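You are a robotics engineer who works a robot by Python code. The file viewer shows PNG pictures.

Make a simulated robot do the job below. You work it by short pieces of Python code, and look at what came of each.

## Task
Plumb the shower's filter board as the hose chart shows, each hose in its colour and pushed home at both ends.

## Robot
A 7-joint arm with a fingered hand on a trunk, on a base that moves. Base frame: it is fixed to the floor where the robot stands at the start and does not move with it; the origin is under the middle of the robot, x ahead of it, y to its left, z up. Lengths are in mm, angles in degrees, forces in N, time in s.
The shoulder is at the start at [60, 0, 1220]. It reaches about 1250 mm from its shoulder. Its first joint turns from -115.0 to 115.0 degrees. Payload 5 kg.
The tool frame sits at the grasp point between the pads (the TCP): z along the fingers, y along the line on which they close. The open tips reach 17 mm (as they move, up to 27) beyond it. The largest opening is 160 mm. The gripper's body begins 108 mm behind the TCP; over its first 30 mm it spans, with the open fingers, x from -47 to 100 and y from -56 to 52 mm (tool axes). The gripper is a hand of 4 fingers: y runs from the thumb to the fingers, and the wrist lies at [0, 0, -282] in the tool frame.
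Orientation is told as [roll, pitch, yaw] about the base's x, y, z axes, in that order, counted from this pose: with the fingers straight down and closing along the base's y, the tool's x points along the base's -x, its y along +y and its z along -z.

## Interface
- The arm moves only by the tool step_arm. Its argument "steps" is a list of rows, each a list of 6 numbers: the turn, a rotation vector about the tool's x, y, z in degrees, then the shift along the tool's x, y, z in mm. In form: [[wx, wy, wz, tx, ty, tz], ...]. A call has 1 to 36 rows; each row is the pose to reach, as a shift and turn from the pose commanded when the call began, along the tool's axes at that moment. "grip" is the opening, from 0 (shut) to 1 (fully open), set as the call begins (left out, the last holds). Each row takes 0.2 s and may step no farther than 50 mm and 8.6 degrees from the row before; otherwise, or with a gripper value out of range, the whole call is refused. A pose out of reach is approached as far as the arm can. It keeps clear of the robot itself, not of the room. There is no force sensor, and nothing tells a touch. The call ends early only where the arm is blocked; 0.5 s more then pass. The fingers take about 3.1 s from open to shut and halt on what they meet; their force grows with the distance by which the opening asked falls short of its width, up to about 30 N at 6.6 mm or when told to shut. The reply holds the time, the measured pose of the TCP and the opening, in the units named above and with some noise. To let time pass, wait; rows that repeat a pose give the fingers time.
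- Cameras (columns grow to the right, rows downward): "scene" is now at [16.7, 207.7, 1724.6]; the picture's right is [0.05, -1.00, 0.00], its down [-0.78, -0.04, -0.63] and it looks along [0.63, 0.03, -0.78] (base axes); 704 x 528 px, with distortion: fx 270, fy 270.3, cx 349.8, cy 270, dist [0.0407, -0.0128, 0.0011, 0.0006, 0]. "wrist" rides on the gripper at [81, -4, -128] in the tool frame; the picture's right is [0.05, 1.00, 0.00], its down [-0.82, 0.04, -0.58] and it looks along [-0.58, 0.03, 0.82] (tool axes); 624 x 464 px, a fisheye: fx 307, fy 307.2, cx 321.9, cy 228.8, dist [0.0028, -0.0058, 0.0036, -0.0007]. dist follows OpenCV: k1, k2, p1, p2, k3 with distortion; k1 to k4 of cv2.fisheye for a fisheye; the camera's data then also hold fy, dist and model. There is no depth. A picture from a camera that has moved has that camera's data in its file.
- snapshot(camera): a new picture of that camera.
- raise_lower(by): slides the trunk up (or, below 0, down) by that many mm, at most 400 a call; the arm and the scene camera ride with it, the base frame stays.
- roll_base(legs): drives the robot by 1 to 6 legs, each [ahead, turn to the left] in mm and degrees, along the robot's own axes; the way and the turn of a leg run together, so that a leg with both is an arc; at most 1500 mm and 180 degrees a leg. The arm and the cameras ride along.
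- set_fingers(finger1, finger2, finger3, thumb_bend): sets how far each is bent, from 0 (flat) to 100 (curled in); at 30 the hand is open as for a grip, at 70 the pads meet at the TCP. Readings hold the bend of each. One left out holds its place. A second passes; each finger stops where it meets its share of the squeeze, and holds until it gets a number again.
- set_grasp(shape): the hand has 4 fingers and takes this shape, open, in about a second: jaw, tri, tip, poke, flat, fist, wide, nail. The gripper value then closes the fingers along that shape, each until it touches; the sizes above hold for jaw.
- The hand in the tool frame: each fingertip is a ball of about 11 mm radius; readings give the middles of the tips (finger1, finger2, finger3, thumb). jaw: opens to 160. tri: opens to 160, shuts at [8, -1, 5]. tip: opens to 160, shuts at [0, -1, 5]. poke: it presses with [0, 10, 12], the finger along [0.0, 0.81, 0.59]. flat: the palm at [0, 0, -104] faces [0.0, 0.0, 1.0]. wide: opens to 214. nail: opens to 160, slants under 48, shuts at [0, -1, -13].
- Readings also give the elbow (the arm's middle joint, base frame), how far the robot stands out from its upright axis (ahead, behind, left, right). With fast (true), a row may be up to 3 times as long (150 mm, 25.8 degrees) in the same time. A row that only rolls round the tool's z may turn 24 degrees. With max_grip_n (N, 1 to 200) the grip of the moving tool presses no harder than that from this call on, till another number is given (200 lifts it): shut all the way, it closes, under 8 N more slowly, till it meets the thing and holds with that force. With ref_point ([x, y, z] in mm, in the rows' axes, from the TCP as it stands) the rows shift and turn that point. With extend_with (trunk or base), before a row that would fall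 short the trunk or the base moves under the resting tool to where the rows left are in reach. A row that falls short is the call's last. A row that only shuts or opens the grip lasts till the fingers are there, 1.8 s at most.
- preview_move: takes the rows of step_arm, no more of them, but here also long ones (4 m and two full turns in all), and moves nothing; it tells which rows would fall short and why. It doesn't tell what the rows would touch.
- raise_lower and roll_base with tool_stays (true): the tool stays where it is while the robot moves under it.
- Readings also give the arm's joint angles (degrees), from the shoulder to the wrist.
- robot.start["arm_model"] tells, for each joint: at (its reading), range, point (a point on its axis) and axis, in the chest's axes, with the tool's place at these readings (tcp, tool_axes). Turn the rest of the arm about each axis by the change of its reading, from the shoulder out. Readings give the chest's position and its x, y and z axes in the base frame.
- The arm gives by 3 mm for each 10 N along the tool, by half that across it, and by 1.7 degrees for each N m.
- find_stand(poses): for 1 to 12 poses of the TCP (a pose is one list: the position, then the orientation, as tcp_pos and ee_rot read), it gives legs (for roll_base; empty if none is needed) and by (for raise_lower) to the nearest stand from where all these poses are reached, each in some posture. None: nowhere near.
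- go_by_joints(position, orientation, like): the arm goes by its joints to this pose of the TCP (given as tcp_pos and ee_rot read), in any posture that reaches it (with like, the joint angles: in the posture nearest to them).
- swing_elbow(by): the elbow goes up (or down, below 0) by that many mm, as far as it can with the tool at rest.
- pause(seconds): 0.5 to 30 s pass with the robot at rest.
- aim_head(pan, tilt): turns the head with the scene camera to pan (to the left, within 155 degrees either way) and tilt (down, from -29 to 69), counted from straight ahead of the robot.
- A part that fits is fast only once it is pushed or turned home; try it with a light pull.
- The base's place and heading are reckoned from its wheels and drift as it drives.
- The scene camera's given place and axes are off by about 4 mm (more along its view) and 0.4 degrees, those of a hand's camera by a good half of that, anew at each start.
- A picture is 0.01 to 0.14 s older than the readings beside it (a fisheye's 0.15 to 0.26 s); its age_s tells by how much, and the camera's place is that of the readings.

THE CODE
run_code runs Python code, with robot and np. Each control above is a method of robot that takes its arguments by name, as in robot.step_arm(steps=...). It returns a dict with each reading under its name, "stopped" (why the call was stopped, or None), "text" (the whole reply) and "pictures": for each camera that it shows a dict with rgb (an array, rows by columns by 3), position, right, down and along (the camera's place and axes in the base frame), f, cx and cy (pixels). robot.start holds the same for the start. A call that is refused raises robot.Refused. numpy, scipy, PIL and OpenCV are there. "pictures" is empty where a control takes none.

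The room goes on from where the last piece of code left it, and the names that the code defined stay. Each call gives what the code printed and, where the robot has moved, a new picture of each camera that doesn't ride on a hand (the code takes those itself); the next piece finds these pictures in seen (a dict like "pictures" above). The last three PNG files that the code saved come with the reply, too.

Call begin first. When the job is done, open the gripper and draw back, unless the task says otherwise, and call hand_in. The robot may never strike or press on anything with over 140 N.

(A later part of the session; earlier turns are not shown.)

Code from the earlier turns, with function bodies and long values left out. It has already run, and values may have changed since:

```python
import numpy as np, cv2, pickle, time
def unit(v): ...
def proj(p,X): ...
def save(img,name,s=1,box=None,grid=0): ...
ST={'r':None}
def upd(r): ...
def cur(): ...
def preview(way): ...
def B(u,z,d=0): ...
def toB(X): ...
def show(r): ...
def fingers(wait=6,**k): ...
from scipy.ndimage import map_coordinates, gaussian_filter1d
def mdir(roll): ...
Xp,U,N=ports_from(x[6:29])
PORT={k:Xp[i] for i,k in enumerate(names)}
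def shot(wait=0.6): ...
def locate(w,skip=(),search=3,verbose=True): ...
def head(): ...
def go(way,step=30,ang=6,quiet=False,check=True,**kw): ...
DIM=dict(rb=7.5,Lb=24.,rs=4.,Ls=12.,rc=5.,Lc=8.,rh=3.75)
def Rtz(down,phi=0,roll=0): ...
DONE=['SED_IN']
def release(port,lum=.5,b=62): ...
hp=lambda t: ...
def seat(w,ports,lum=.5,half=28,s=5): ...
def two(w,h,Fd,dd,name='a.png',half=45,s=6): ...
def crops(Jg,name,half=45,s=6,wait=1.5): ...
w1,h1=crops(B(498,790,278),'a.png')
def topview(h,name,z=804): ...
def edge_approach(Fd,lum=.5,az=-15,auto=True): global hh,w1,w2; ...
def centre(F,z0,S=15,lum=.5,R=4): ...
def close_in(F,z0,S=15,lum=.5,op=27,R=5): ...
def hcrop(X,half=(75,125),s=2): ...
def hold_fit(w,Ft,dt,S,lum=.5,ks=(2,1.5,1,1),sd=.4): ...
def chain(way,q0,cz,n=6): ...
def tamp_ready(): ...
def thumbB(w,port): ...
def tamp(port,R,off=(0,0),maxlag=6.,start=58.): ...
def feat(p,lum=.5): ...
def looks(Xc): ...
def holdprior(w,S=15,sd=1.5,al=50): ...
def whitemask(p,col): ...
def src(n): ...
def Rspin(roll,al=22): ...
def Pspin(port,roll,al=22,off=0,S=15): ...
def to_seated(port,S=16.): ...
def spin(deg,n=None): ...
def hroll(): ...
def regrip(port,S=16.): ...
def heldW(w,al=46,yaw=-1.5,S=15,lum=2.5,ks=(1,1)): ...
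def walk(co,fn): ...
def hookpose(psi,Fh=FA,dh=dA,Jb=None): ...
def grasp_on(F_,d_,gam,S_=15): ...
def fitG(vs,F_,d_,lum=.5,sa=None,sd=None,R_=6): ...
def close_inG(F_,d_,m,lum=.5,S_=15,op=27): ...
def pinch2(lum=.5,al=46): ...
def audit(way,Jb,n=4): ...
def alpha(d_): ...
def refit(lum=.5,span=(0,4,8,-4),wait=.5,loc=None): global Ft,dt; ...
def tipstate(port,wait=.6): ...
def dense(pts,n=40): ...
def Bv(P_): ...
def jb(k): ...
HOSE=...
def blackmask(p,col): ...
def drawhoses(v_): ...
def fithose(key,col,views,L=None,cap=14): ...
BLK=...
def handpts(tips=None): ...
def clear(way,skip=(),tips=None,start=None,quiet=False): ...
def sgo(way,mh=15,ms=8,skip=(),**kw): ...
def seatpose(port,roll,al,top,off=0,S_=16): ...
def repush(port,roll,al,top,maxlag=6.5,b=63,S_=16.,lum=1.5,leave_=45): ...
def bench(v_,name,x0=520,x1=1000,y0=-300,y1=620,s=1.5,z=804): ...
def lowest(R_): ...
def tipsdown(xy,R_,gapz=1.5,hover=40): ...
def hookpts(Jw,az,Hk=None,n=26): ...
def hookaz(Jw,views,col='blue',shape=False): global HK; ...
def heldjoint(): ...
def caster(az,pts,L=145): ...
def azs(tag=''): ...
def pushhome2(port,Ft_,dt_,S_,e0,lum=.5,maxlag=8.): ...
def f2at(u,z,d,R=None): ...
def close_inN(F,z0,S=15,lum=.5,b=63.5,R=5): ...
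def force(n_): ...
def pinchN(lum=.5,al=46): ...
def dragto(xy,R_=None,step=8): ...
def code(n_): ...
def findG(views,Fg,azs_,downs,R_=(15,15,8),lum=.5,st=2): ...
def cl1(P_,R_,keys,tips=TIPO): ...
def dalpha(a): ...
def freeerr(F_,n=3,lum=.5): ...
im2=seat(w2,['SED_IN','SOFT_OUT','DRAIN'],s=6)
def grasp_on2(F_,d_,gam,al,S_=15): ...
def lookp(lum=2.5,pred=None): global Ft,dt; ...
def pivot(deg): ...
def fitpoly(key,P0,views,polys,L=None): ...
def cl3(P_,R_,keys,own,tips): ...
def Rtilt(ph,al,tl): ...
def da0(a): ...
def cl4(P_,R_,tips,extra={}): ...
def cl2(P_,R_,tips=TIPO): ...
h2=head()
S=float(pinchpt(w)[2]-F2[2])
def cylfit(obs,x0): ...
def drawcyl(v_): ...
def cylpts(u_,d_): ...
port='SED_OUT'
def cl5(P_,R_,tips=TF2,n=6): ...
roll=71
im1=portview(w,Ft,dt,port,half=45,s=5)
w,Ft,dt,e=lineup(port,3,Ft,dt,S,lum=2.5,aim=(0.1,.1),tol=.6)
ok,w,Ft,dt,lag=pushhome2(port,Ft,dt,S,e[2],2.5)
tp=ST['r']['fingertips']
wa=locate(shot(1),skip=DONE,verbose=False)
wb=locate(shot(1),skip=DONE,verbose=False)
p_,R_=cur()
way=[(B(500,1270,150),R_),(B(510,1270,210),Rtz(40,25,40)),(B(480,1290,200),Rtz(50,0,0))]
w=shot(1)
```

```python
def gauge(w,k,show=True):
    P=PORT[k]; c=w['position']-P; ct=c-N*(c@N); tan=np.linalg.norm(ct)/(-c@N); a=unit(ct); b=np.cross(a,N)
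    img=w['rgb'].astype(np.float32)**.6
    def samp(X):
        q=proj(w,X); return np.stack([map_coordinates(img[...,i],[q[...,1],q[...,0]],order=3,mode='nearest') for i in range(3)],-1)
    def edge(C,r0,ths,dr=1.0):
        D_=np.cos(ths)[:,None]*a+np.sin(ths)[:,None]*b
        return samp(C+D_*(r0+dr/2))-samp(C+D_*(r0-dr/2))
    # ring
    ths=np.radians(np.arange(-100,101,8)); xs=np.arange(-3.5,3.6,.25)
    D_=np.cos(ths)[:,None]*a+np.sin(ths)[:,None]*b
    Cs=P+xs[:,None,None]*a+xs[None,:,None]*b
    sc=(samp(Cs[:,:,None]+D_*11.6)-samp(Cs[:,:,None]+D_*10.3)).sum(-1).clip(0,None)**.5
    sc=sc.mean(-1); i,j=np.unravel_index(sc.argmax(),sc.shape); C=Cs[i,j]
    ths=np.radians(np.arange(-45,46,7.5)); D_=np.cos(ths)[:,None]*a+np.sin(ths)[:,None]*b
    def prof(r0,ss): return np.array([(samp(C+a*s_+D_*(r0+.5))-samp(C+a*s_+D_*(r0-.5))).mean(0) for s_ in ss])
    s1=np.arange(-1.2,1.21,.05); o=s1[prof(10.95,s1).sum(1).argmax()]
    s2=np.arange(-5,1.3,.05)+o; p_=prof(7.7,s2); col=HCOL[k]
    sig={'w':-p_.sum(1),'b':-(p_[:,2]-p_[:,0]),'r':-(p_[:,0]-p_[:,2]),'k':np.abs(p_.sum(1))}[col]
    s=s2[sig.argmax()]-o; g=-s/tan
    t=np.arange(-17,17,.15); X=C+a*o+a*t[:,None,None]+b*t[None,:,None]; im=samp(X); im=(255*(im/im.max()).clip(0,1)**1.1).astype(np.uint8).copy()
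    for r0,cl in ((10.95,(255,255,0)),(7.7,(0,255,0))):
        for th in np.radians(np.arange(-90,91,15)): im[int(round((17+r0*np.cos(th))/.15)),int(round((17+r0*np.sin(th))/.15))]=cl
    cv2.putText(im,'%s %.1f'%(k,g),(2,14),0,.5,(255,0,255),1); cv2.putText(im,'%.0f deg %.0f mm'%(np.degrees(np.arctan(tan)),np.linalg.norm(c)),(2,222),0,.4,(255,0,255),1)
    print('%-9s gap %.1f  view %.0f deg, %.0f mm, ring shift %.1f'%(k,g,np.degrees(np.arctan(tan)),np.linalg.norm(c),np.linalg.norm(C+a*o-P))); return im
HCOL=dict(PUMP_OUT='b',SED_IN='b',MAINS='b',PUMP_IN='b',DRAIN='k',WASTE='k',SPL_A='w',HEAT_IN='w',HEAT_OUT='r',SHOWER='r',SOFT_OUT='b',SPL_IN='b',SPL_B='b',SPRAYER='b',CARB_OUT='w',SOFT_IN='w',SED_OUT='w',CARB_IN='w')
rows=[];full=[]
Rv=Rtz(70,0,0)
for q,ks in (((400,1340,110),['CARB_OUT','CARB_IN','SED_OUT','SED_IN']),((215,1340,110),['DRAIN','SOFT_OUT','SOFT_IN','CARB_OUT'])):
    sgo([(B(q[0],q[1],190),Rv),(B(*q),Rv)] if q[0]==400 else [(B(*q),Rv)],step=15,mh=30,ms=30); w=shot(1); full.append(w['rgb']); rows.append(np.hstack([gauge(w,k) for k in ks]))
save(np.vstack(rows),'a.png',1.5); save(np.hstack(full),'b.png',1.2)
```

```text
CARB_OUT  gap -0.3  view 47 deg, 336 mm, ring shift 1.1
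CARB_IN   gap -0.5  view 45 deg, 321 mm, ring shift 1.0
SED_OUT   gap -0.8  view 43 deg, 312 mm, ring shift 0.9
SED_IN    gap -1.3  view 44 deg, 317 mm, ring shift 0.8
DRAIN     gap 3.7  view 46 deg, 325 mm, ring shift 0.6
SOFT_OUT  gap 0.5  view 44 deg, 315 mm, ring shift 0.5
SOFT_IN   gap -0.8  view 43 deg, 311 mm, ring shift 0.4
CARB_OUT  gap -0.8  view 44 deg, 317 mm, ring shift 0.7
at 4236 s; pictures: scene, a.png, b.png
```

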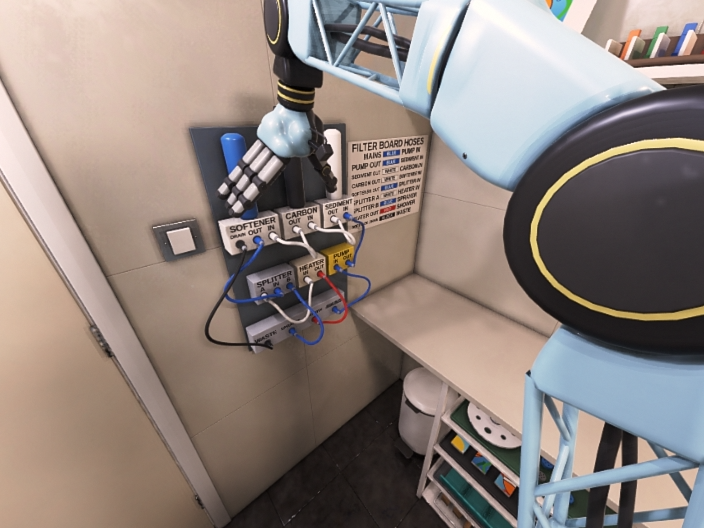

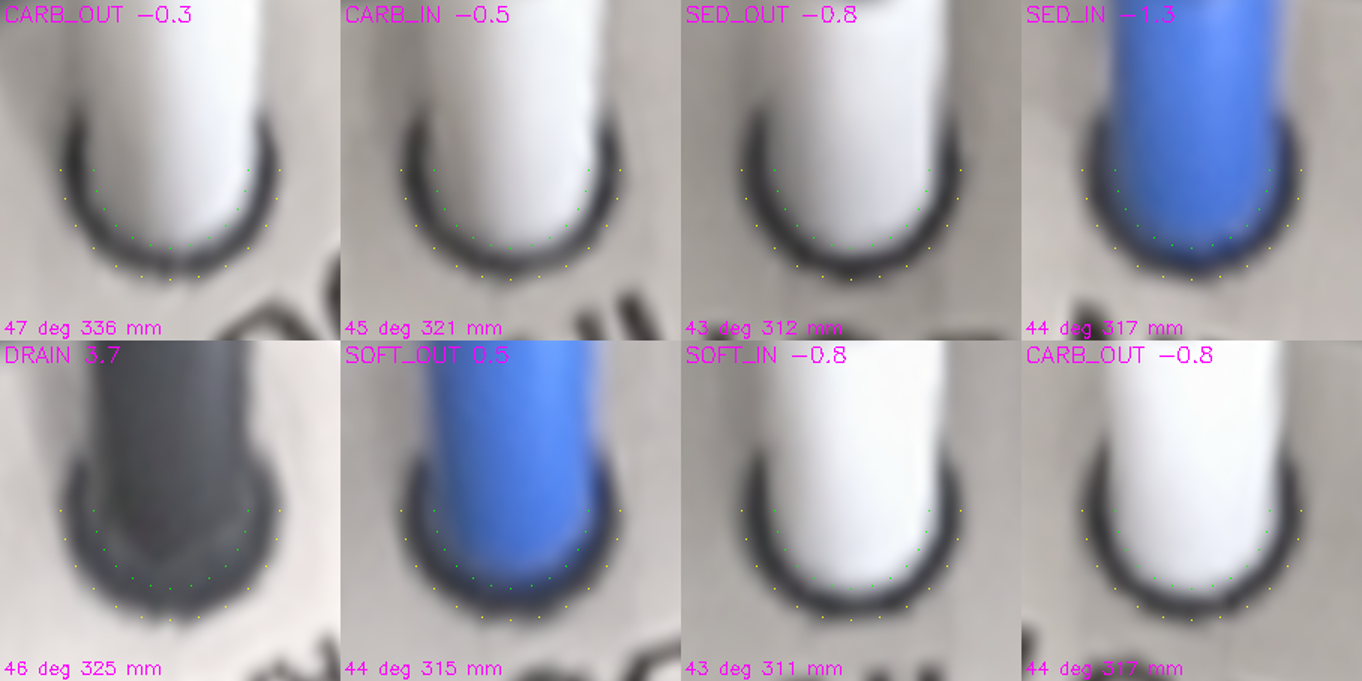

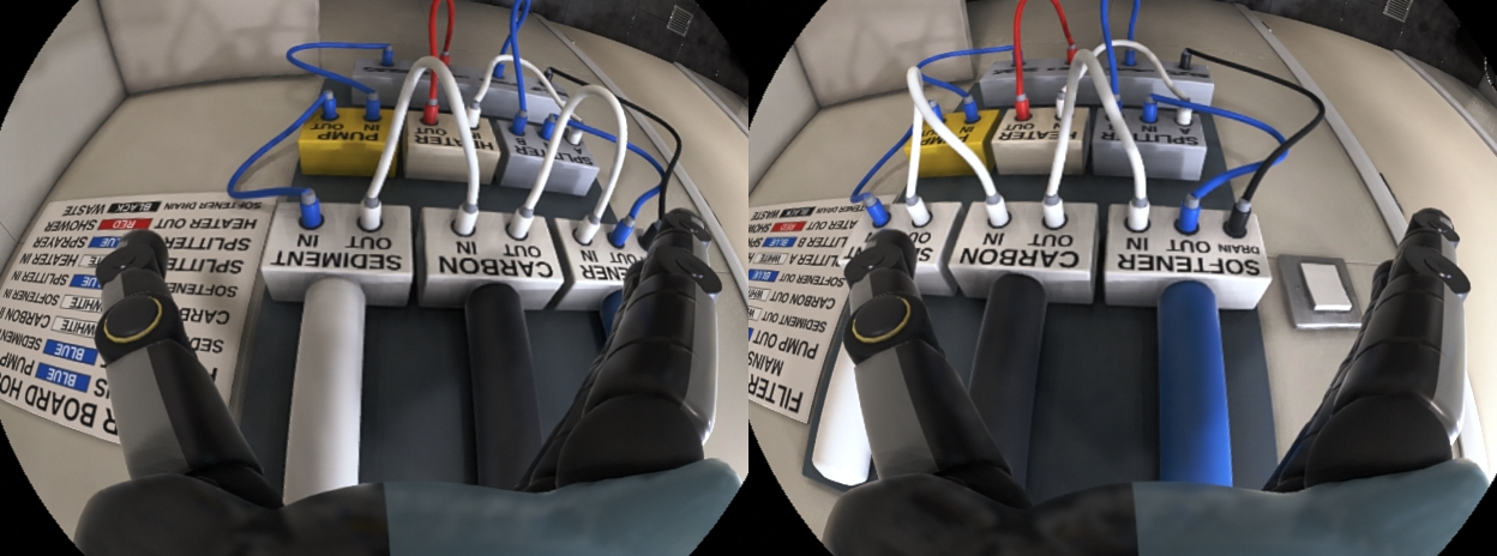

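```python
def sidecrop(w,k,Wd=15,s=8):
    """picture of a plug re-projected on the plane through its axis, the ring found first; ticks where a flush plug's edges are"""
    P=PORT[k]; c=w['position']-P; ct=c-N*(c@N); tan=np.linalg.norm(ct)/(-c@N); a=unit(ct); b=np.cross(a,N)
    img=w['rgb'].astype(np.float32)**.55
    def samp(X):
        q=proj(w,X); return np.stack([map_coordinates(img[...,i],[q[...,1],q[...,0]],order=3,mode='nearest') for i in range(3)],-1)
    ths=np.radians(np.arange(-100,101,8)); xs=np.arange(-3.5,3.6,.15); D_=np.cos(ths)[:,None]*a+np.sin(ths)[:,None]*b
    Cs=P+xs[:,None,None]*a+xs[None,:,None]*b
    sc=((samp(Cs[:,:,None]+D_*11.6)-samp(Cs[:,:,None]+D_*10.3)).sum(-1).clip(0,None)**.5).mean(-1); i,j=np.unravel_index(sc.argmax(),sc.shape); C=Cs[i,j]
    hs=np.arange(42,-10,-1/s); t=np.arange(-Wd,Wd,1/s)
    X=C+a*7.7-N*hs[:,None,None]+b*t[None,:,None]; im=samp(X); im=(255*(im/im.max()).clip(0,1)).astype(np.uint8).copy()
    cam=w['position']
    def put(Y,cl):
        r_=Y-cam; Z=cam+r_*(((C+a*7.7)-cam)@a)/(r_@a); y=int(round((42+(Z-C)@N)*s)); x=int(round(((Z-C)@b+Wd)*s))
        if 0<=y<im.shape[0]-1 and 0<=x<im.shape[1]-1: im[y:y+2,x:x+2]=cl
    for r0,h_,cl in ((10.95,0,(255,255,0)),(7.7,0,(0,255,0)),(7.7,23.0,(0,255,0)),(4.8,31.9,(0,255,0))):
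        for th in np.radians(np.arange(-90,91,22.5)): put(C-N*h_+r0*(np.cos(th)*a+np.sin(th)*b),cl)
    cv2.putText(im,k,(2,14),0,.5,(255,0,255),1); cv2.putText(im,'%.0f deg %.0f mm'%(np.degrees(np.arctan(tan)),np.linalg.norm(c)),(2,im.shape[0]-5),0,.4,(255,0,255),1)
    return im
def avgshot(n=4):
    ws=[shot(1 if i==0 else 0.) if i==0 else shot(.5) for i in range(n)]; w_=ws[-1]; w_=dict(w_); w_['rgb']=np.mean([x['rgb'] for x in ws],0).astype(np.uint8); return w_
r0=np.hstack([sidecrop(w,k) for k in ('DRAIN','SOFT_OUT','SOFT_IN')])
Rv=Rtz(85,0,0); way=[(B(170,1300,75),Rv),(B(160,1275,55),Rv)]; clear(way); print(preview(way)[:80])
sgo(way,step=12,mh=25,ms=12); w=avgshot(3)
r1=np.hstack([sidecrop(w,k) for k in ('DRAIN','SOFT_OUT','SOFT_IN')])
save(np.hstack([r0,r1]),'a.png',1.1); save(np.hstack([gauge(w,k) for k in ('DRAIN','SOFT_OUT','SOFT_IN','CARB_OUT')]),'b.png',1.5); save(w['rgb'],'c.png',1.3)
```

```text
leg 0 (79, 'thumb', 'plug CARB_OUT', [279.0, 1307.0, 76.0]) (42, 'palm', 'cartB', [170.0, 1449.0, 88.0])
  leg 1 (48, 'thumb', 'plug CARB_OUT', [269.0, 1282.0, 56.0]) (22, 'palm', 'cartB', [160.0, 1424.0, 68.0])
every row is in reach
fingertips at the last pose, as now bent (base frame): [[7
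DRAIN     gap 3.2  view 51 deg, 232 mm, ring shift 1.7
SOFT_OUT  gap 1.0  view 50 deg, 228 mm, ring shift 1.6
SOFT_IN   gap -0.6  view 51 deg, 233 mm, ring shift 1.4
CARB_OUT  gap -0.5  view 55 deg, 255 mm, ring shift 1.3
at 4240 s; pictures: scene, a.png, b.png, c.png
```

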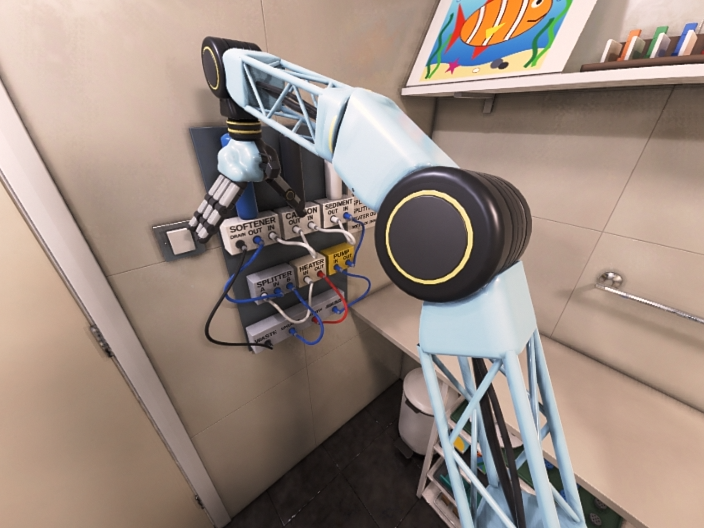

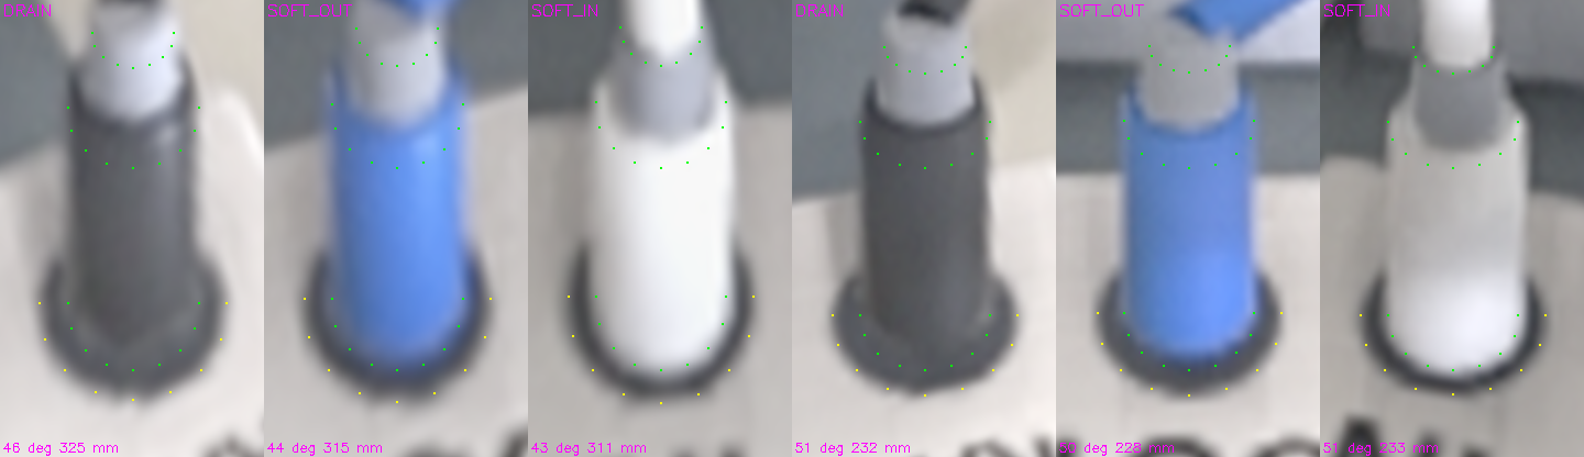

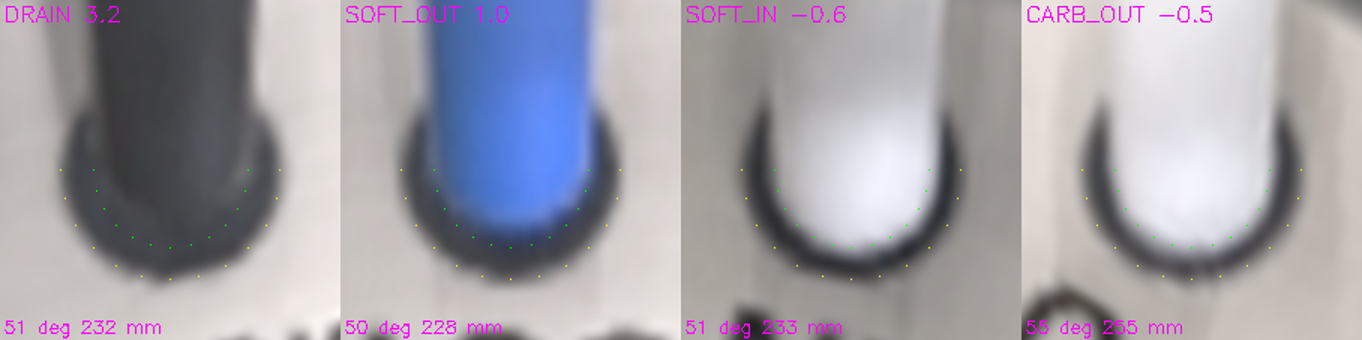

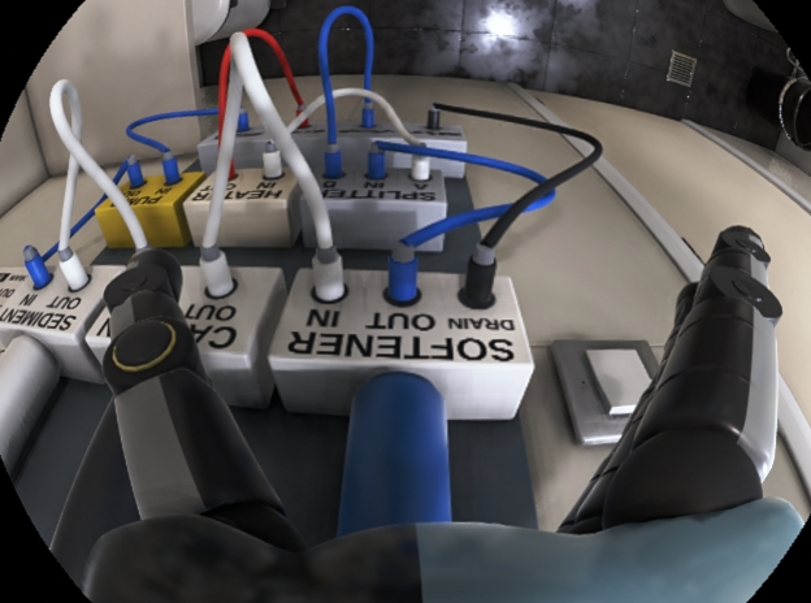

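```python
rowsA=[sidecrop(w,k,s=6) for k in ('SPL_A','SPL_IN','SPL_B','HEAT_IN','HEAT_OUT')]+[sidecrop(w,k,s=6) for k in ('WASTE','SPRAYER','MAINS')]
way=[(B(160,1300,75),Rv),(B(300,1290,95),Rv)]; clear(way); sgo(way,step=12,mh=25,ms=12); w2_=avgshot(3)
rowsB=[sidecrop(w2_,k,s=6) for k in ('SPL_B','HEAT_IN','HEAT_OUT','PUMP_IN','PUMP_OUT')]+[sidecrop(w2_,k,s=6) for k in ('SPRAYER','SHOWER','MAINS')]
way=[(B(450,1285,85),Rv)]; clear(way); sgo(way,step=12,mh=25,ms=12); w3_=avgshot(3)
rowsC=[sidecrop(w3_,k,s=6) for k in ('CARB_IN','SED_OUT','SED_IN','HEAT_OUT','PUMP_IN','PUMP_OUT')]+[sidecrop(w3_,k,s=6) for k in ('SHOWER','MAINS')]
save(np.vstack([np.hstack(rowsA),np.hstack(rowsB),np.hstack(rowsC)]),'a.png',1.15); save(np.hstack([w2_['rgb'],w3_['rgb']]),'b.png',1.3)
```

```text
leg 0 (57, 'thumb', 'plug CARB_OUT', [268.0, 1288.0, 60.0]) (27, 'palm', 'cartB', [159.0, 1431.0, 73.0])
  leg 1 (58, 'thumb', 'w2', [344.0, 1301.0, 86.0]) (43, 'palm', 'cartB', [169.0, 1449.0, 89.0])
  leg 0 (54, 'f2', 'w2', [330.0, 1296.0, 86.0]) (49, 'f3', 'cartK', [324.0, 1304.0, 56.0])
at 4251 s; pictures: scene, a.png, b.png
```

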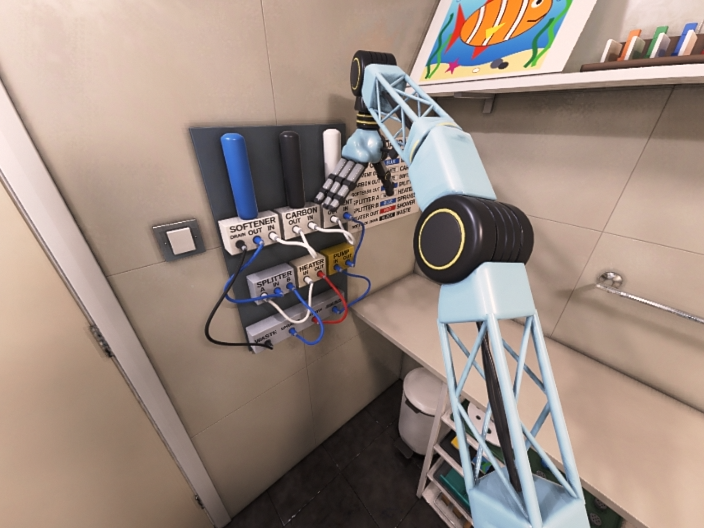

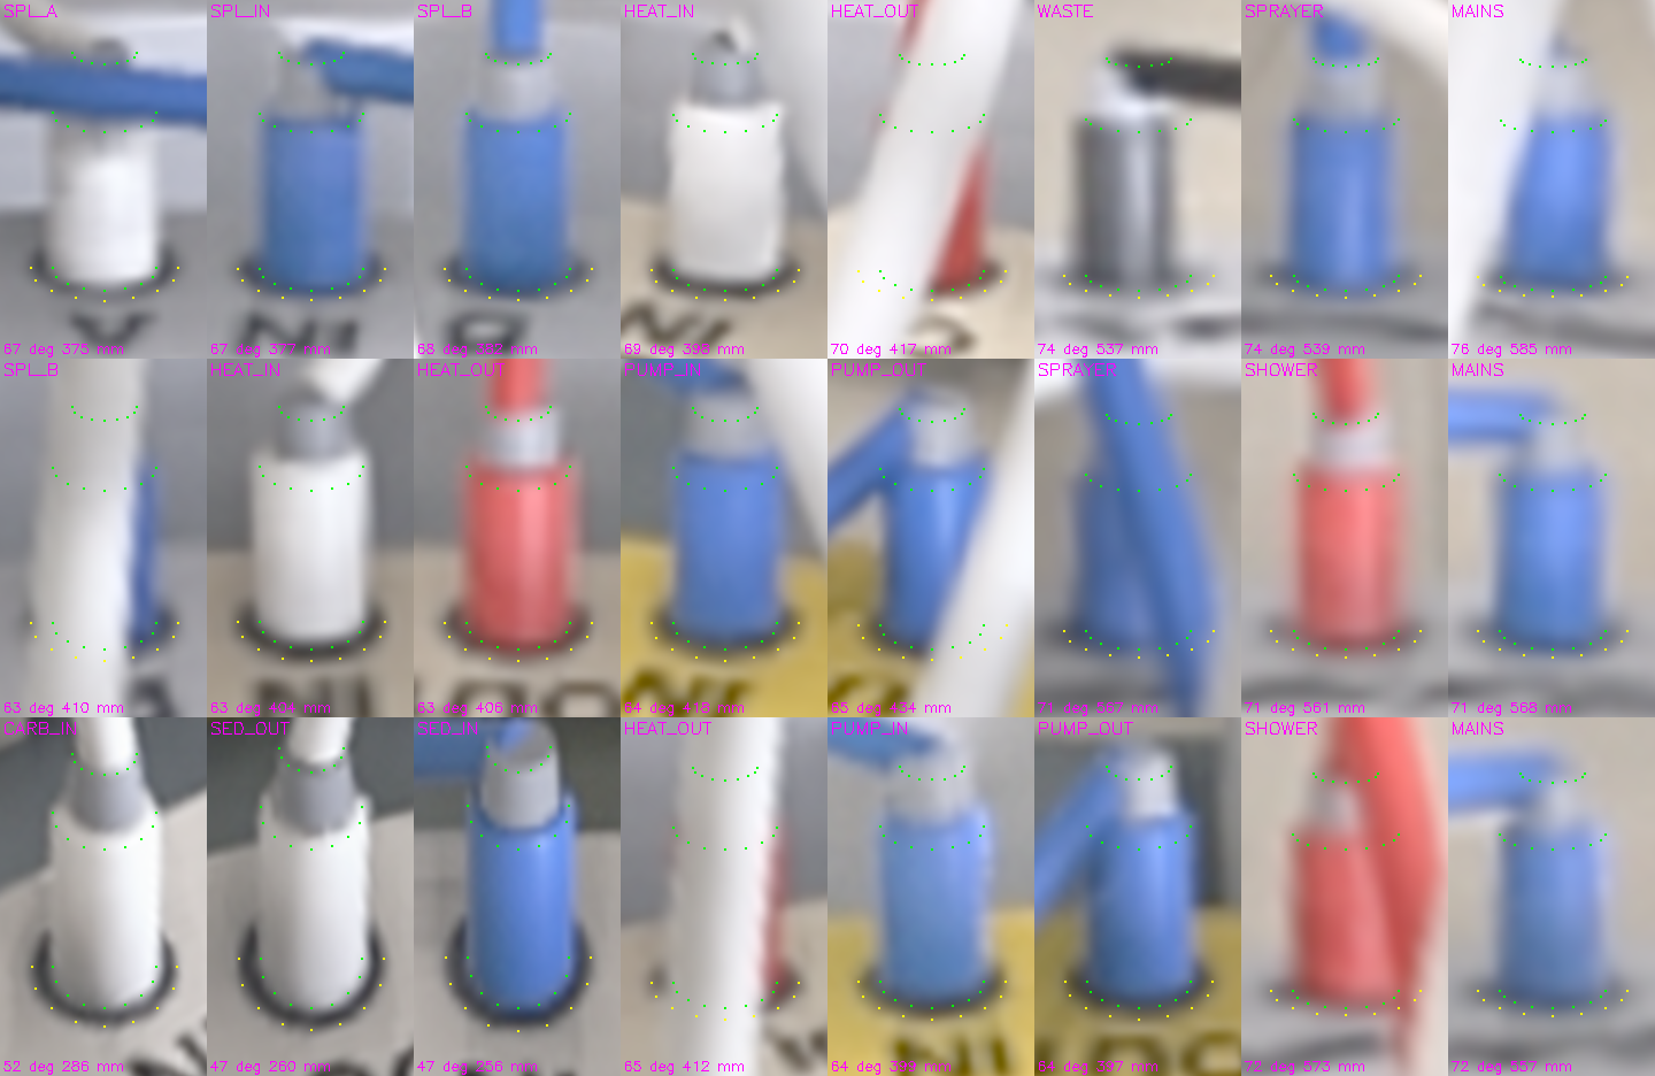

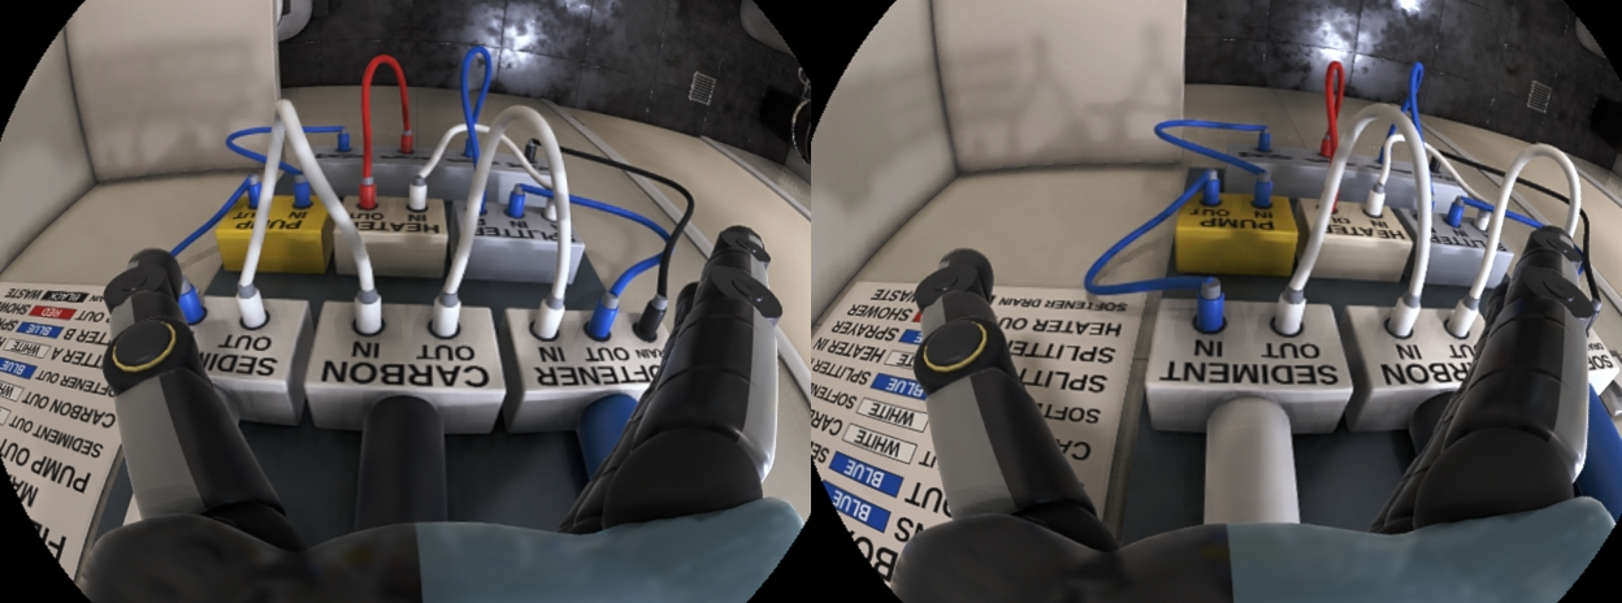

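```python
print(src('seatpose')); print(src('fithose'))
import re
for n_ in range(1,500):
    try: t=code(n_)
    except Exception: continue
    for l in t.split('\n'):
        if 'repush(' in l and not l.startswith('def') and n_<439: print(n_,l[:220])
wT=w; h=head()
save(np.vstack([np.hstack([drawhoses(wT),drawhoses(w2_)]),np.hstack([drawhoses(w3_),cv2.resize(drawhoses(h)[190:360,180:409],(624,464),interpolation=cv2.INTER_CUBIC)])]),'a.png',1.3)
for k,v in HOSE.items(): print(k,np.round(np.array(v,float)).tolist())
```

```text
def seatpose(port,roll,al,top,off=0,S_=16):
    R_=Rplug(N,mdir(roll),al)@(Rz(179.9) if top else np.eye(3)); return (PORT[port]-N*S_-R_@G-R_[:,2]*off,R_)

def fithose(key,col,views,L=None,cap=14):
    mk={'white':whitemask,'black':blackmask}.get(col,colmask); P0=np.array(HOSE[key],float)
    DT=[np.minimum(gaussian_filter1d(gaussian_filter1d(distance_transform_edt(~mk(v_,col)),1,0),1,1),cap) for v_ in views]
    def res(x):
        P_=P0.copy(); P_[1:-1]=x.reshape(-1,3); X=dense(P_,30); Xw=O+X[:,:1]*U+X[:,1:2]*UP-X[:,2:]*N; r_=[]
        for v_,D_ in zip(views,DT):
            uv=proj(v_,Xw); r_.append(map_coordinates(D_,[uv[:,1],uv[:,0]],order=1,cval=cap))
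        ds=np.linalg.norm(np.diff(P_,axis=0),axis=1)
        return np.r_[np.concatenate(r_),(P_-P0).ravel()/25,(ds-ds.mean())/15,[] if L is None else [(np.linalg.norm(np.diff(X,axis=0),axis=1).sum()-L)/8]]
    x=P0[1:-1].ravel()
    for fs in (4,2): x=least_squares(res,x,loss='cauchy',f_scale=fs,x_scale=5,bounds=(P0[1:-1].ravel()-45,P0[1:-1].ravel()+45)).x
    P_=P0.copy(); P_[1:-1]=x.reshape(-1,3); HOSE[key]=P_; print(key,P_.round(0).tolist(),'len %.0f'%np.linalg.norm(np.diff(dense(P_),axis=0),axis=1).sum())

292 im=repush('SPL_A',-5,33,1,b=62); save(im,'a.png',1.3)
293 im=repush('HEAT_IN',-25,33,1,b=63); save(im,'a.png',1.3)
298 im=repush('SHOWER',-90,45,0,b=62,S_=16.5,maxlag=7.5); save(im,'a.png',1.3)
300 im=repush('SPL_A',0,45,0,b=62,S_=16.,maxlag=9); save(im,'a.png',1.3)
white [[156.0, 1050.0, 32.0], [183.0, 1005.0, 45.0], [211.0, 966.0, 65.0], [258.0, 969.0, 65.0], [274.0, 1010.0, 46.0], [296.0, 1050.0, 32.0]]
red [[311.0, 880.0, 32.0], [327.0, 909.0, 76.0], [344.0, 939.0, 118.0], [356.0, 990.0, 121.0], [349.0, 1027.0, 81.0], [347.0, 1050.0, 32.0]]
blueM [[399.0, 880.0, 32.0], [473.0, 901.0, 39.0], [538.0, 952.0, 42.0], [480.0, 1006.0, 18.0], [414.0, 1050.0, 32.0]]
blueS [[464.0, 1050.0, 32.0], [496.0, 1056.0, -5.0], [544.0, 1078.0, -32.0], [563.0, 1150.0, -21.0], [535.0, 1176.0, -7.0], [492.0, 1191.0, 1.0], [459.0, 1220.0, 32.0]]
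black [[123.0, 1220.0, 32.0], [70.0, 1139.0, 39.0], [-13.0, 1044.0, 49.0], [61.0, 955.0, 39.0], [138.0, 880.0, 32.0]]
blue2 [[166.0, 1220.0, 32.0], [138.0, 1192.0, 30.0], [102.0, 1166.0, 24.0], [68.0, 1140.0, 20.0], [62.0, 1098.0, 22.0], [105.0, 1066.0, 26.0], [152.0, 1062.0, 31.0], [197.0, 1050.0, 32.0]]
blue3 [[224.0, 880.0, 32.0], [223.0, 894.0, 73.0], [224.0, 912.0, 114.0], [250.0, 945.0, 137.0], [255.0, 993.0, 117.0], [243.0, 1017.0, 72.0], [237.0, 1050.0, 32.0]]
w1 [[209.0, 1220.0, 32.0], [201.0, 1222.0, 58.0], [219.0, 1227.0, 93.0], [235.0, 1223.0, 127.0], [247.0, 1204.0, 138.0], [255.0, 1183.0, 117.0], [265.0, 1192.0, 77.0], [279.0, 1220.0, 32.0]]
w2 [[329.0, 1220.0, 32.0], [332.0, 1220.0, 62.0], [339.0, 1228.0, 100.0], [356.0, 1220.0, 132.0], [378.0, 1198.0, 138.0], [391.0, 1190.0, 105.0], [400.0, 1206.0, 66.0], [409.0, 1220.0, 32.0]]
at 4251 s; pictures: a.png
```

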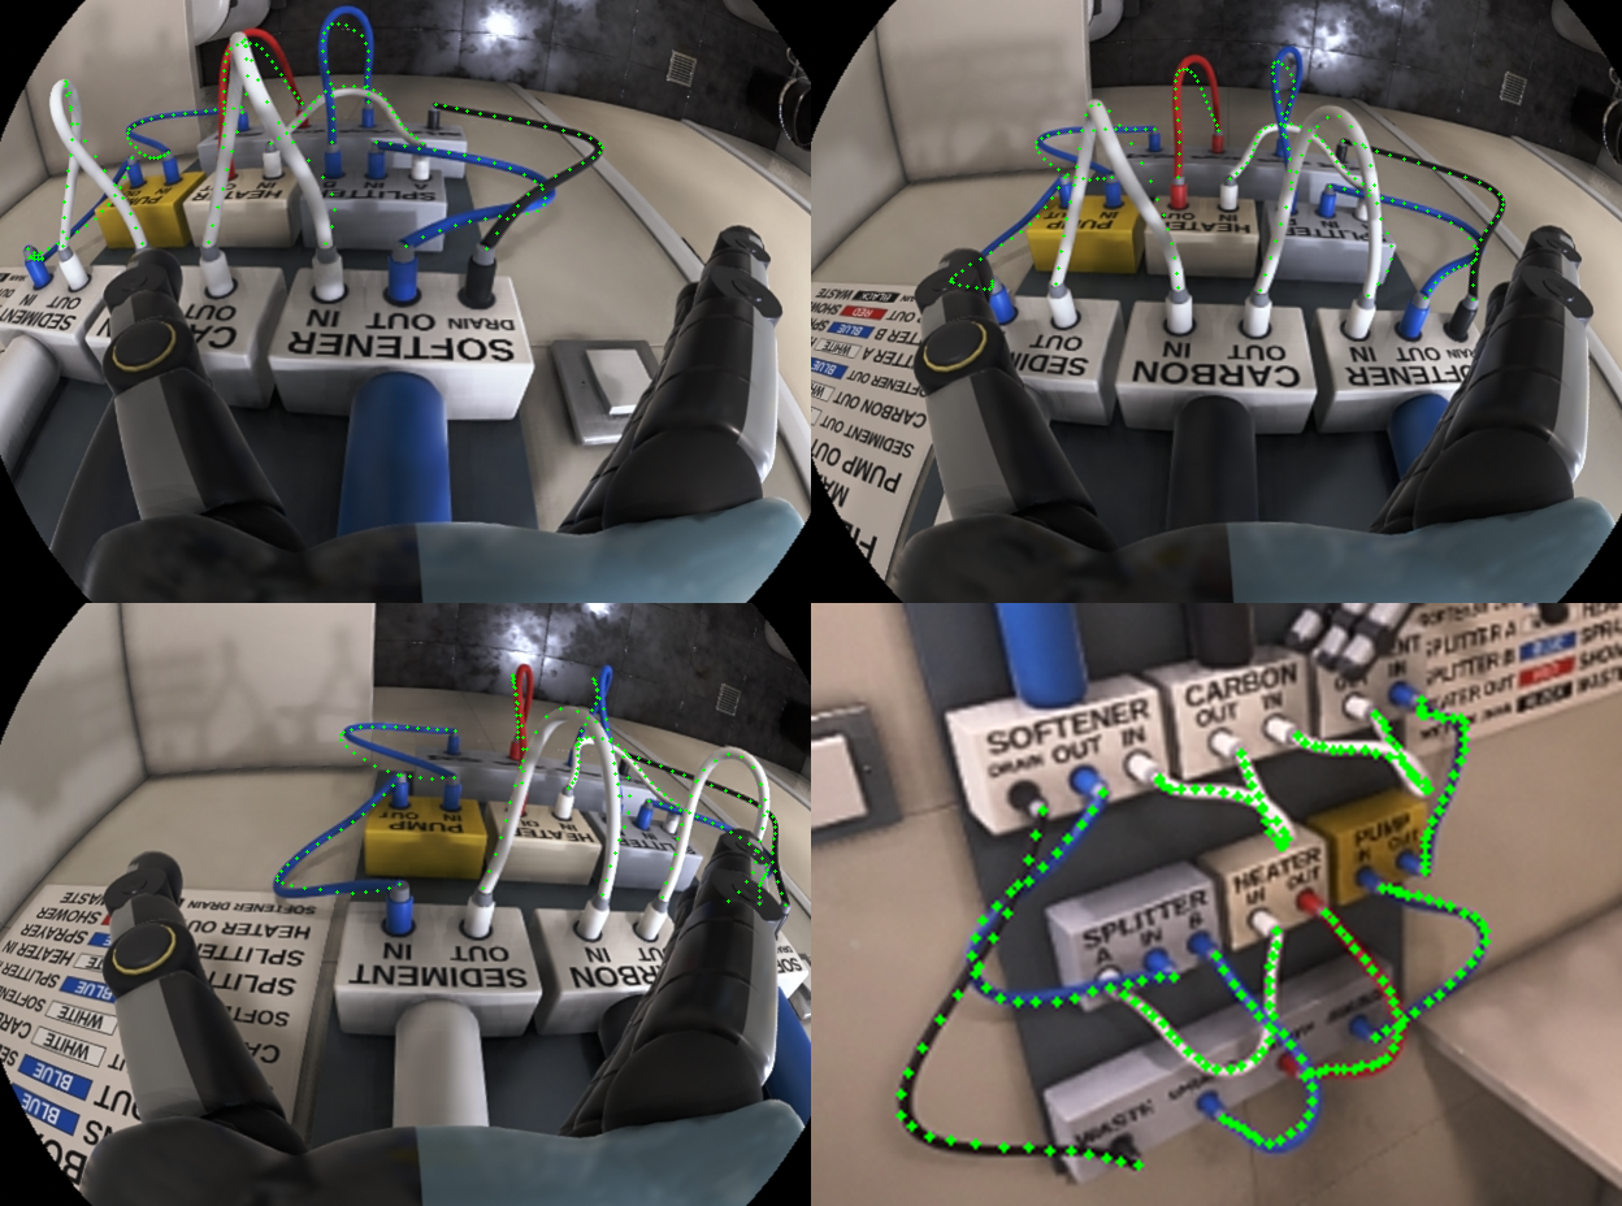

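```python
VV=[wT,w2_,w3_,h]
HOSE['red']=np.array([[311,880,32],[318,895,78],[328,925,125],[345,975,138],[349,1020,90],[347,1050,32]],float); fithose('red','red',VV)
HOSE['blue3']=np.array([[224,880,32],[222,890,78],[224,908,125],[240,945,158],[250,990,135],[243,1020,78],[237,1050,32]],float); fithose('blue3','blue',VV)
HOSE['blueM']=np.array([[399,880,32],[450,893,37],[505,912,42],[538,952,45],[505,990,40],[460,1018,35],[414,1050,32]],float); fithose('blueM','blue',VV)
save(np.vstack([np.hstack([drawhoses(wT),drawhoses(w2_)]),np.hstack([drawhoses(w3_),cv2.resize(drawhoses(h)[190:360,180:409],(624,464),interpolation=cv2.INTER_CUBIC)])]),'a.png',1.)
from scipy.spatial import cKDTree
BLK['switch']=(-25,70,1170,1270,-70,-42)
def world(port):
    C=[];rad=[];lab=[]
    for k,P_ in HOSE.items():
        X=dense(np.array(P_,float),150); pj=toB(PORT[port])+[0,0,32]; X=X[np.linalg.norm(X-pj,axis=1)>6]
        C.append(X); rad+=[4]*len(X); lab+=[k]*len(X)
    for k in PORT:
        if k!=port and k in HCOL: X=np.array([toB(PORT[k])+[0,0,t_] for t_ in (4,8,12,16,20,24,27)]); C.append(X); rad+=[8]*len(X); lab+=['plug '+k]*len(X)
    return np.vstack(C),np.array(rad),lab
TO_=[[30,126,-16],[0,25,6],[-29.6,-24.9,-52.5],[0,-27,4]]; TOF=[[30,126,-16],[0,25,6],[-30,126,-16],[0,-27,4]]
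def room(port,roll_,al,top,tips,Wd_,offs=(0,15,30,45)):
    C,rad,lab=Wd_; nm,Pt,rr=handpts(tips); nm=np.array(nm); best=(1e9,); bs=(1e9,)
    for off in offs:
        p_,R_=seatpose(port,roll_,al,top,off=off,S_=16.); X=toB(p_+Pt@R_.T)
        D_=np.linalg.norm(X[:,None]-C[None],axis=2)-rr[:,None]-rad[None]; i,j=np.unravel_index(D_.argmin(),D_.shape)
        if D_[i,j]<best[0]: best=(round(D_[i,j],1),str(nm[i]),lab[j])
        tipm=np.linalg.norm(Pt-[0,0,5],axis=1)>31
        for k,b in BLK.items():
            lo,hi=np.array(b[0::2]),np.array(b[1::2]); D_=(np.linalg.norm(np.maximum(np.maximum(lo-X,X-hi),0),axis=1)-rr)+np.where(tipm,0,99); i=D_.argmin()
            if D_[i]<bs[0]: bs=(round(D_[i],1),str(nm[i]),k)
    return best,bs
CAND={}
for port in HCOL:
    Wd_=world(port); out=[]
    for roll_ in range(-100,101,5):
        for al in (36,44,52):
            a_,b_=room(port,roll_,al,0,TO_,Wd_,offs=(0,20,45)); out.append((min(a_[0],b_[0]+3),roll_,al,a_,b_))
    out.sort(key=lambda o:-o[0]); CAND[port]=out; print(port,[o[1:] for o in out[:2]])
```

```text
red [[311.0, 880.0, 32.0], [318.0, 910.0, 76.0], [324.0, 938.0, 124.0], [345.0, 985.0, 136.0], [353.0, 1023.0, 92.0], [347.0, 1050.0, 32.0]] len 292
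blue3 [[224.0, 880.0, 32.0], [222.0, 895.0, 77.0], [216.0, 918.0, 124.0], [237.0, 952.0, 157.0], [253.0, 992.0, 132.0], [248.0, 1017.0, 81.0], [237.0, 1050.0, 32.0]] len 324
blueM [[399.0, 880.0, 32.0], [460.0, 902.0, 39.0], [534.0, 913.0, 40.0], [498.0, 938.0, 50.0], [524.0, 952.0, 48.0], [467.0, 999.0, 31.0], [414.0, 1050.0, 32.0]] len 380
PUMP_OUT [(65, 44, (np.float64(8.8), 'thumb', 'blueS'), (np.float64(9.0), 'f2', 'mid')), (65, 52, (np.float64(8.7), 'thumb', 'blueS'), (np.float64(8.3), 'f2', 'mid'))]
SED_IN [(100, 36, (np.float64(3.6), 'thumb', 'blueS'), (np.float64(9.7), 'f2', 'top')), (100, 44, (np.float64(3.5), 'thumb', 'blueS'), (np.float64(9.0), 'f2', 'top'))]
MAINS [(30, 36, (np.float64(-2.0), 'f1', 'red'), (np.float64(9.7), 'f2', 'bot')), (35, 36, (np.float64(-2.5), 'f3', 'blueM'), (np.float64(9.7), 'f2', 'bot'))]
PUMP_IN [(35, 36, (np.float64(-2.8), 'thumb', 'plug PUMP_OUT'), (np.float64(9.7), 'f2', 'mid')), (-5, 36, (np.float64(-4.4), 'thumb', 'plug PUMP_OUT'), (np.float64(9.7), 'f2', 'mid'))]
DRAIN [(-35, 36, (np.float64(5.5), 'f2', 'black'), (np.float64(9.7), 'f2', 'top')), (-35, 44, (np.float64(5.4), 'f2', 'black'), (np.float64(9.0), 'f2', 'top'))]
WASTE [(-80, 36, (np.float64(-2.8), 'thumb', 'black'), (np.float64(10.7), 'thumb', 'bot')), (-75, 36, (np.float64(-3.1), 'f3', 'black'), (np.float64(10.7), 'thumb', 'bot'))]
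SPL_A [(-30, 36, (np.float64(-1.8), 'f1', 'black'), (np.float64(9.8), 'f2', 'mid')), (-40, 36, (np.float64(-2.3), 'f1', 'black'), (np.float64(9.7), 'f2', 'mid'))]
HEAT_IN [(-5, 36, (np.float64(-5.3), 'f2', 'plug SPL_B'), (np.float64(9.7), 'f2', 'mid')), (-10, 36, (np.float64(-6.3), 'f2', 'plug SPL_B'), (np.float64(9.7), 'f2', 'mid'))]
HEAT_OUT [(45, 36, (np.float64(10.9), 'thumb', 'red'), (np.float64(9.7), 'f2', 'mid')), (40, 36, (np.float64(8.0), 'thumb', 'plug PUMP_IN'), (np.float64(9.7), 'f2', 'mid'))]
SHOWER [(95, 36, (np.float64(6.3), 'f2', 'red'), (np.float64(9.7), 'f2', 'bot')), (90, 44, (np.float64(6.0), 'f3', 'plug MAINS'), (np.float64(9.0), 'f2', 'bot'))]
SOFT_OUT [(65, 44, (np.float64(-5.2), 'palm', 'w1'), (np.float64(9.0), 'f2', 'top')), (65, 52, (np.float64(-5.5), 'thumb', 'w1'), (np.float64(7.1), 'f3', 'top'))]
SPL_IN [(80, 44, (np.float64(-7.3), 'thumb', 'blue3'), (np.float64(9.0), 'f2', 'mid')), (80, 52, (np.float64(-7.4), 'thumb', 'blue3'), (np.float64(7.1), 'f3', 'mid'))]
SPL_B [(-45, 36, (np.float64(-4.6), 'f3', 'blue2'), (np.float64(9.7), 'f2', 'mid')), (-40, 36, (np.float64(-4.6), 'f2', 'plug SPL_IN'), (np.float64(9.7), 'f2', 'mid'))]
SPRAYER [(-100, 36, (np.float64(11.4), 'thumb', 'blue3'), (np.float64(10.7), 'thumb', 'bot')), (-95, 36, (np.float64(11.3), 'thumb', 'blue3'), (np.float64(10.7), 'thumb', 'bot'))]
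CARB_OUT [(-10, 52, (np.float64(0.6), 'thumb', 'plug CARB_IN'), (np.float64(7.1), 'f3', 'top')), (-10, 44, (np.float64(-0.1), 'thumb', 'plug CARB_IN'), (np.float64(9.0), 'f2', 'top'))]
SOFT_IN [(-55, 36, (np.float64(1.6), 'f3', 'plug SOFT_OUT'), (np.float64(10.4), 'f2', 'top')), (-50, 36, (np.float64(1.3), 'f2', 'plug SOFT_OUT'), (np.float64(10.0), 'f2', 'top'))]
SED_OUT [(55, 36, (np.float64(4.2), 'f3', 'plug SED_IN'), (np.float64(9.7), 'f2', 'top')), (50, 36, (np.float64(3.8), 'thumb', 'plug SED_IN'), (np.float64(9.7), 'f2', 'top'))]
CARB_IN [(25, 52, (np.float64(6.4), 'thumb', 'w2'), (np.float64(7.1), 'f3', 'top')), (25, 44, (np.float64(5.6), 'thumb', 'w2'), (np.float64(9.0), 'f2', 'top'))]
at 4251 s; pictures: a.png
```

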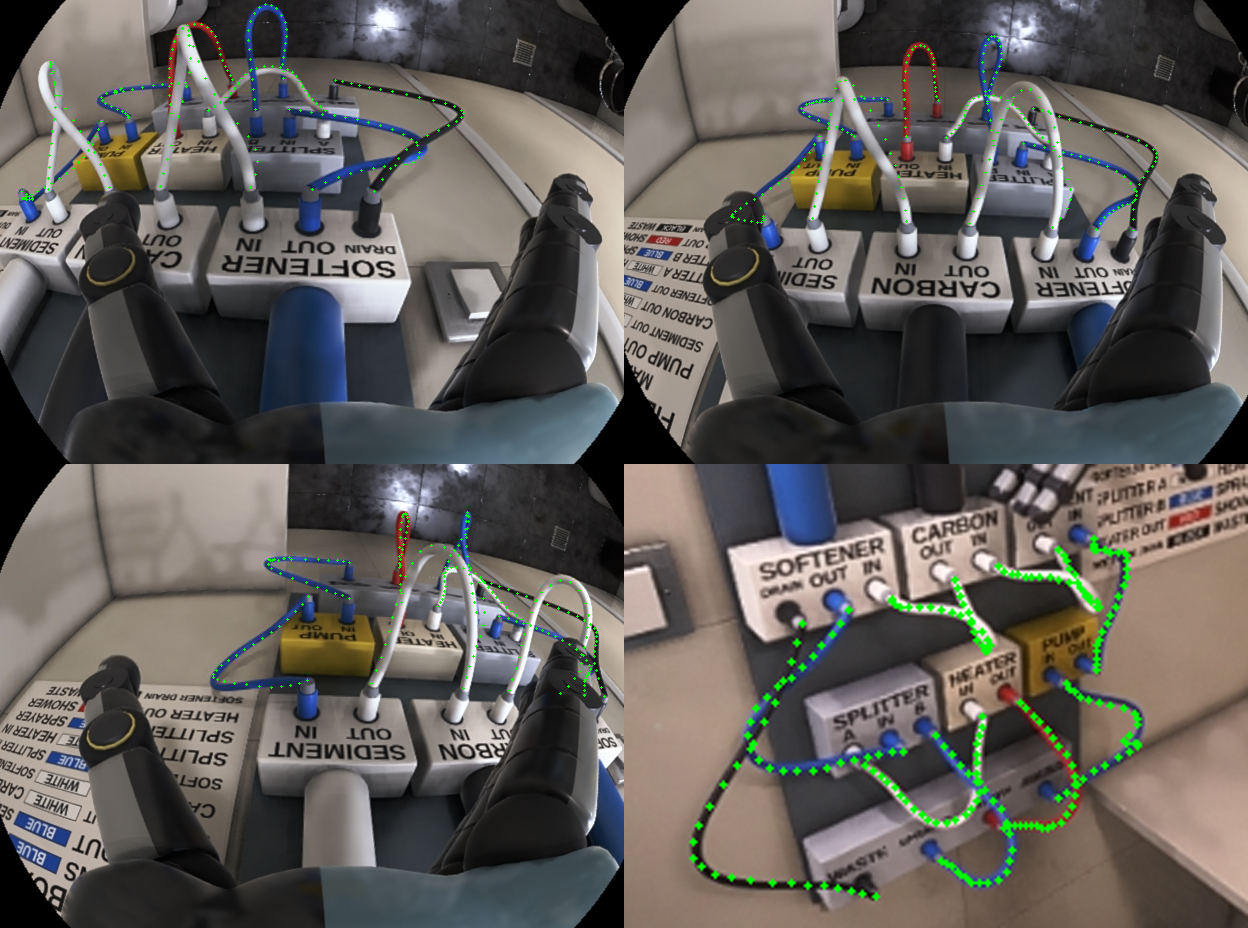

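```python
HOSE['blueM']=np.array([[399,880,32],[455,897,38],[510,915,42],[538,945,47],[510,972,43],[465,1003,33],[414,1050,32]],float)
way=[(B(450,1290,200),Rtz(70,0,0)),(B(400,1230,280),Rtz(45,0,0))]; clear(way); sgo(way,step=15,ang=5)
upd(robot.set_grasp(shape='poke')); upd(robot.pause(seconds=1.5)); show(ST['r']); w=shot(1); im1=w['rgb']; h1=hcrop(B(400,1250,310),(70,60),4.5)
fingers(finger1=100,finger3=100,finger2=35,thumb_bend=0); fingers(finger1=100,finger3=100); fingers(finger1=100,finger3=100); fingers(finger1=100,finger3=100); show(ST['r']); w=shot(1); im2=w['rgb']; h2=hcrop(B(400,1250,310),(70,60),4.5)
save(np.hstack([im1,im2]),'a.png',1.2); save(np.hstack([h1,h2]),'b.png')
```

```text
leg 0 (53, 'f2', 'w2', [329.0, 1297.0, 97.0]) (61, 'f3', 'cartK', [323.0, 1305.0, 68.0])
  leg 1 (93, 'f3', 'w2', [320.0, 1311.0, 185.0]) (177, 'f3', 'top', [320.0, 1311.0, 185.0])
Traceback (most recent call last):
  File "code498", line 2, in <module>
    way=[(B(450,1290,200),Rtz(70,0,0)),(B(400,1230,280),Rtz(45,0,0))]; clear(way); sgo(way,step=15,ang=5)
                                                                                   ~~~^^^^^^^^^^^^^^^^^^^
  File "code290", line 52, in sgo
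    for wp in way: go([wp],**kw)
                   ~~^^^^^^^^^^^
Short: preview: would fall short: row 1 (row 1: the arm would meet the robot's body; short by 4.0 mm and 1.0 degrees; another posture of the arm reaches the last pose; with extend_with the robot looks for a place from which the rows are in reach)
at 4253 s; pictures: scene
```

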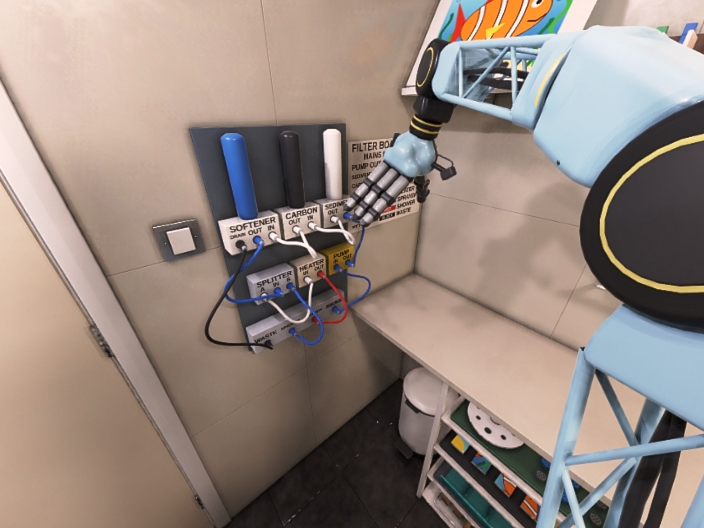

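```python
upd(robot.set_grasp(shape='poke')); upd(robot.pause(seconds=1.5)); show(ST['r']); w=shot(1); im1=w['rgb']; h1=hcrop(B(450,1330,220),(70,60),4.5)
fingers(finger1=100,finger3=100,finger2=35,thumb_bend=0); fingers(finger1=100,finger3=100); fingers(finger1=100,finger3=100); fingers(finger1=100,finger3=100); show(ST['r']); w=shot(1); im2=w['rgb']; h2=hcrop(B(450,1330,220),(70,60),4.5)
save(np.hstack([im1,im2]),'a.png',1.2); save(np.hstack([h1,h2]),'b.png')
```

```text
poke 0.2 [81.0, 81.0, 81.0, 35.0] [[29.7, 14.8, -39.8], [0.1, 13.8, -38.3], [-30.0, 14.4, -40.2], [-0.1, -0.5, 4.5]]
fingers 90.7 [100.0, 35.0, 100.0, 30.0] [[30.1, -25.0, -53.6], [-0.1, 81.4, 5.7], [-30.3, -24.7, -53.0], [0.8, -118.4, -11.7]]
at 4271 s; pictures: scene, a.png, b.png
```

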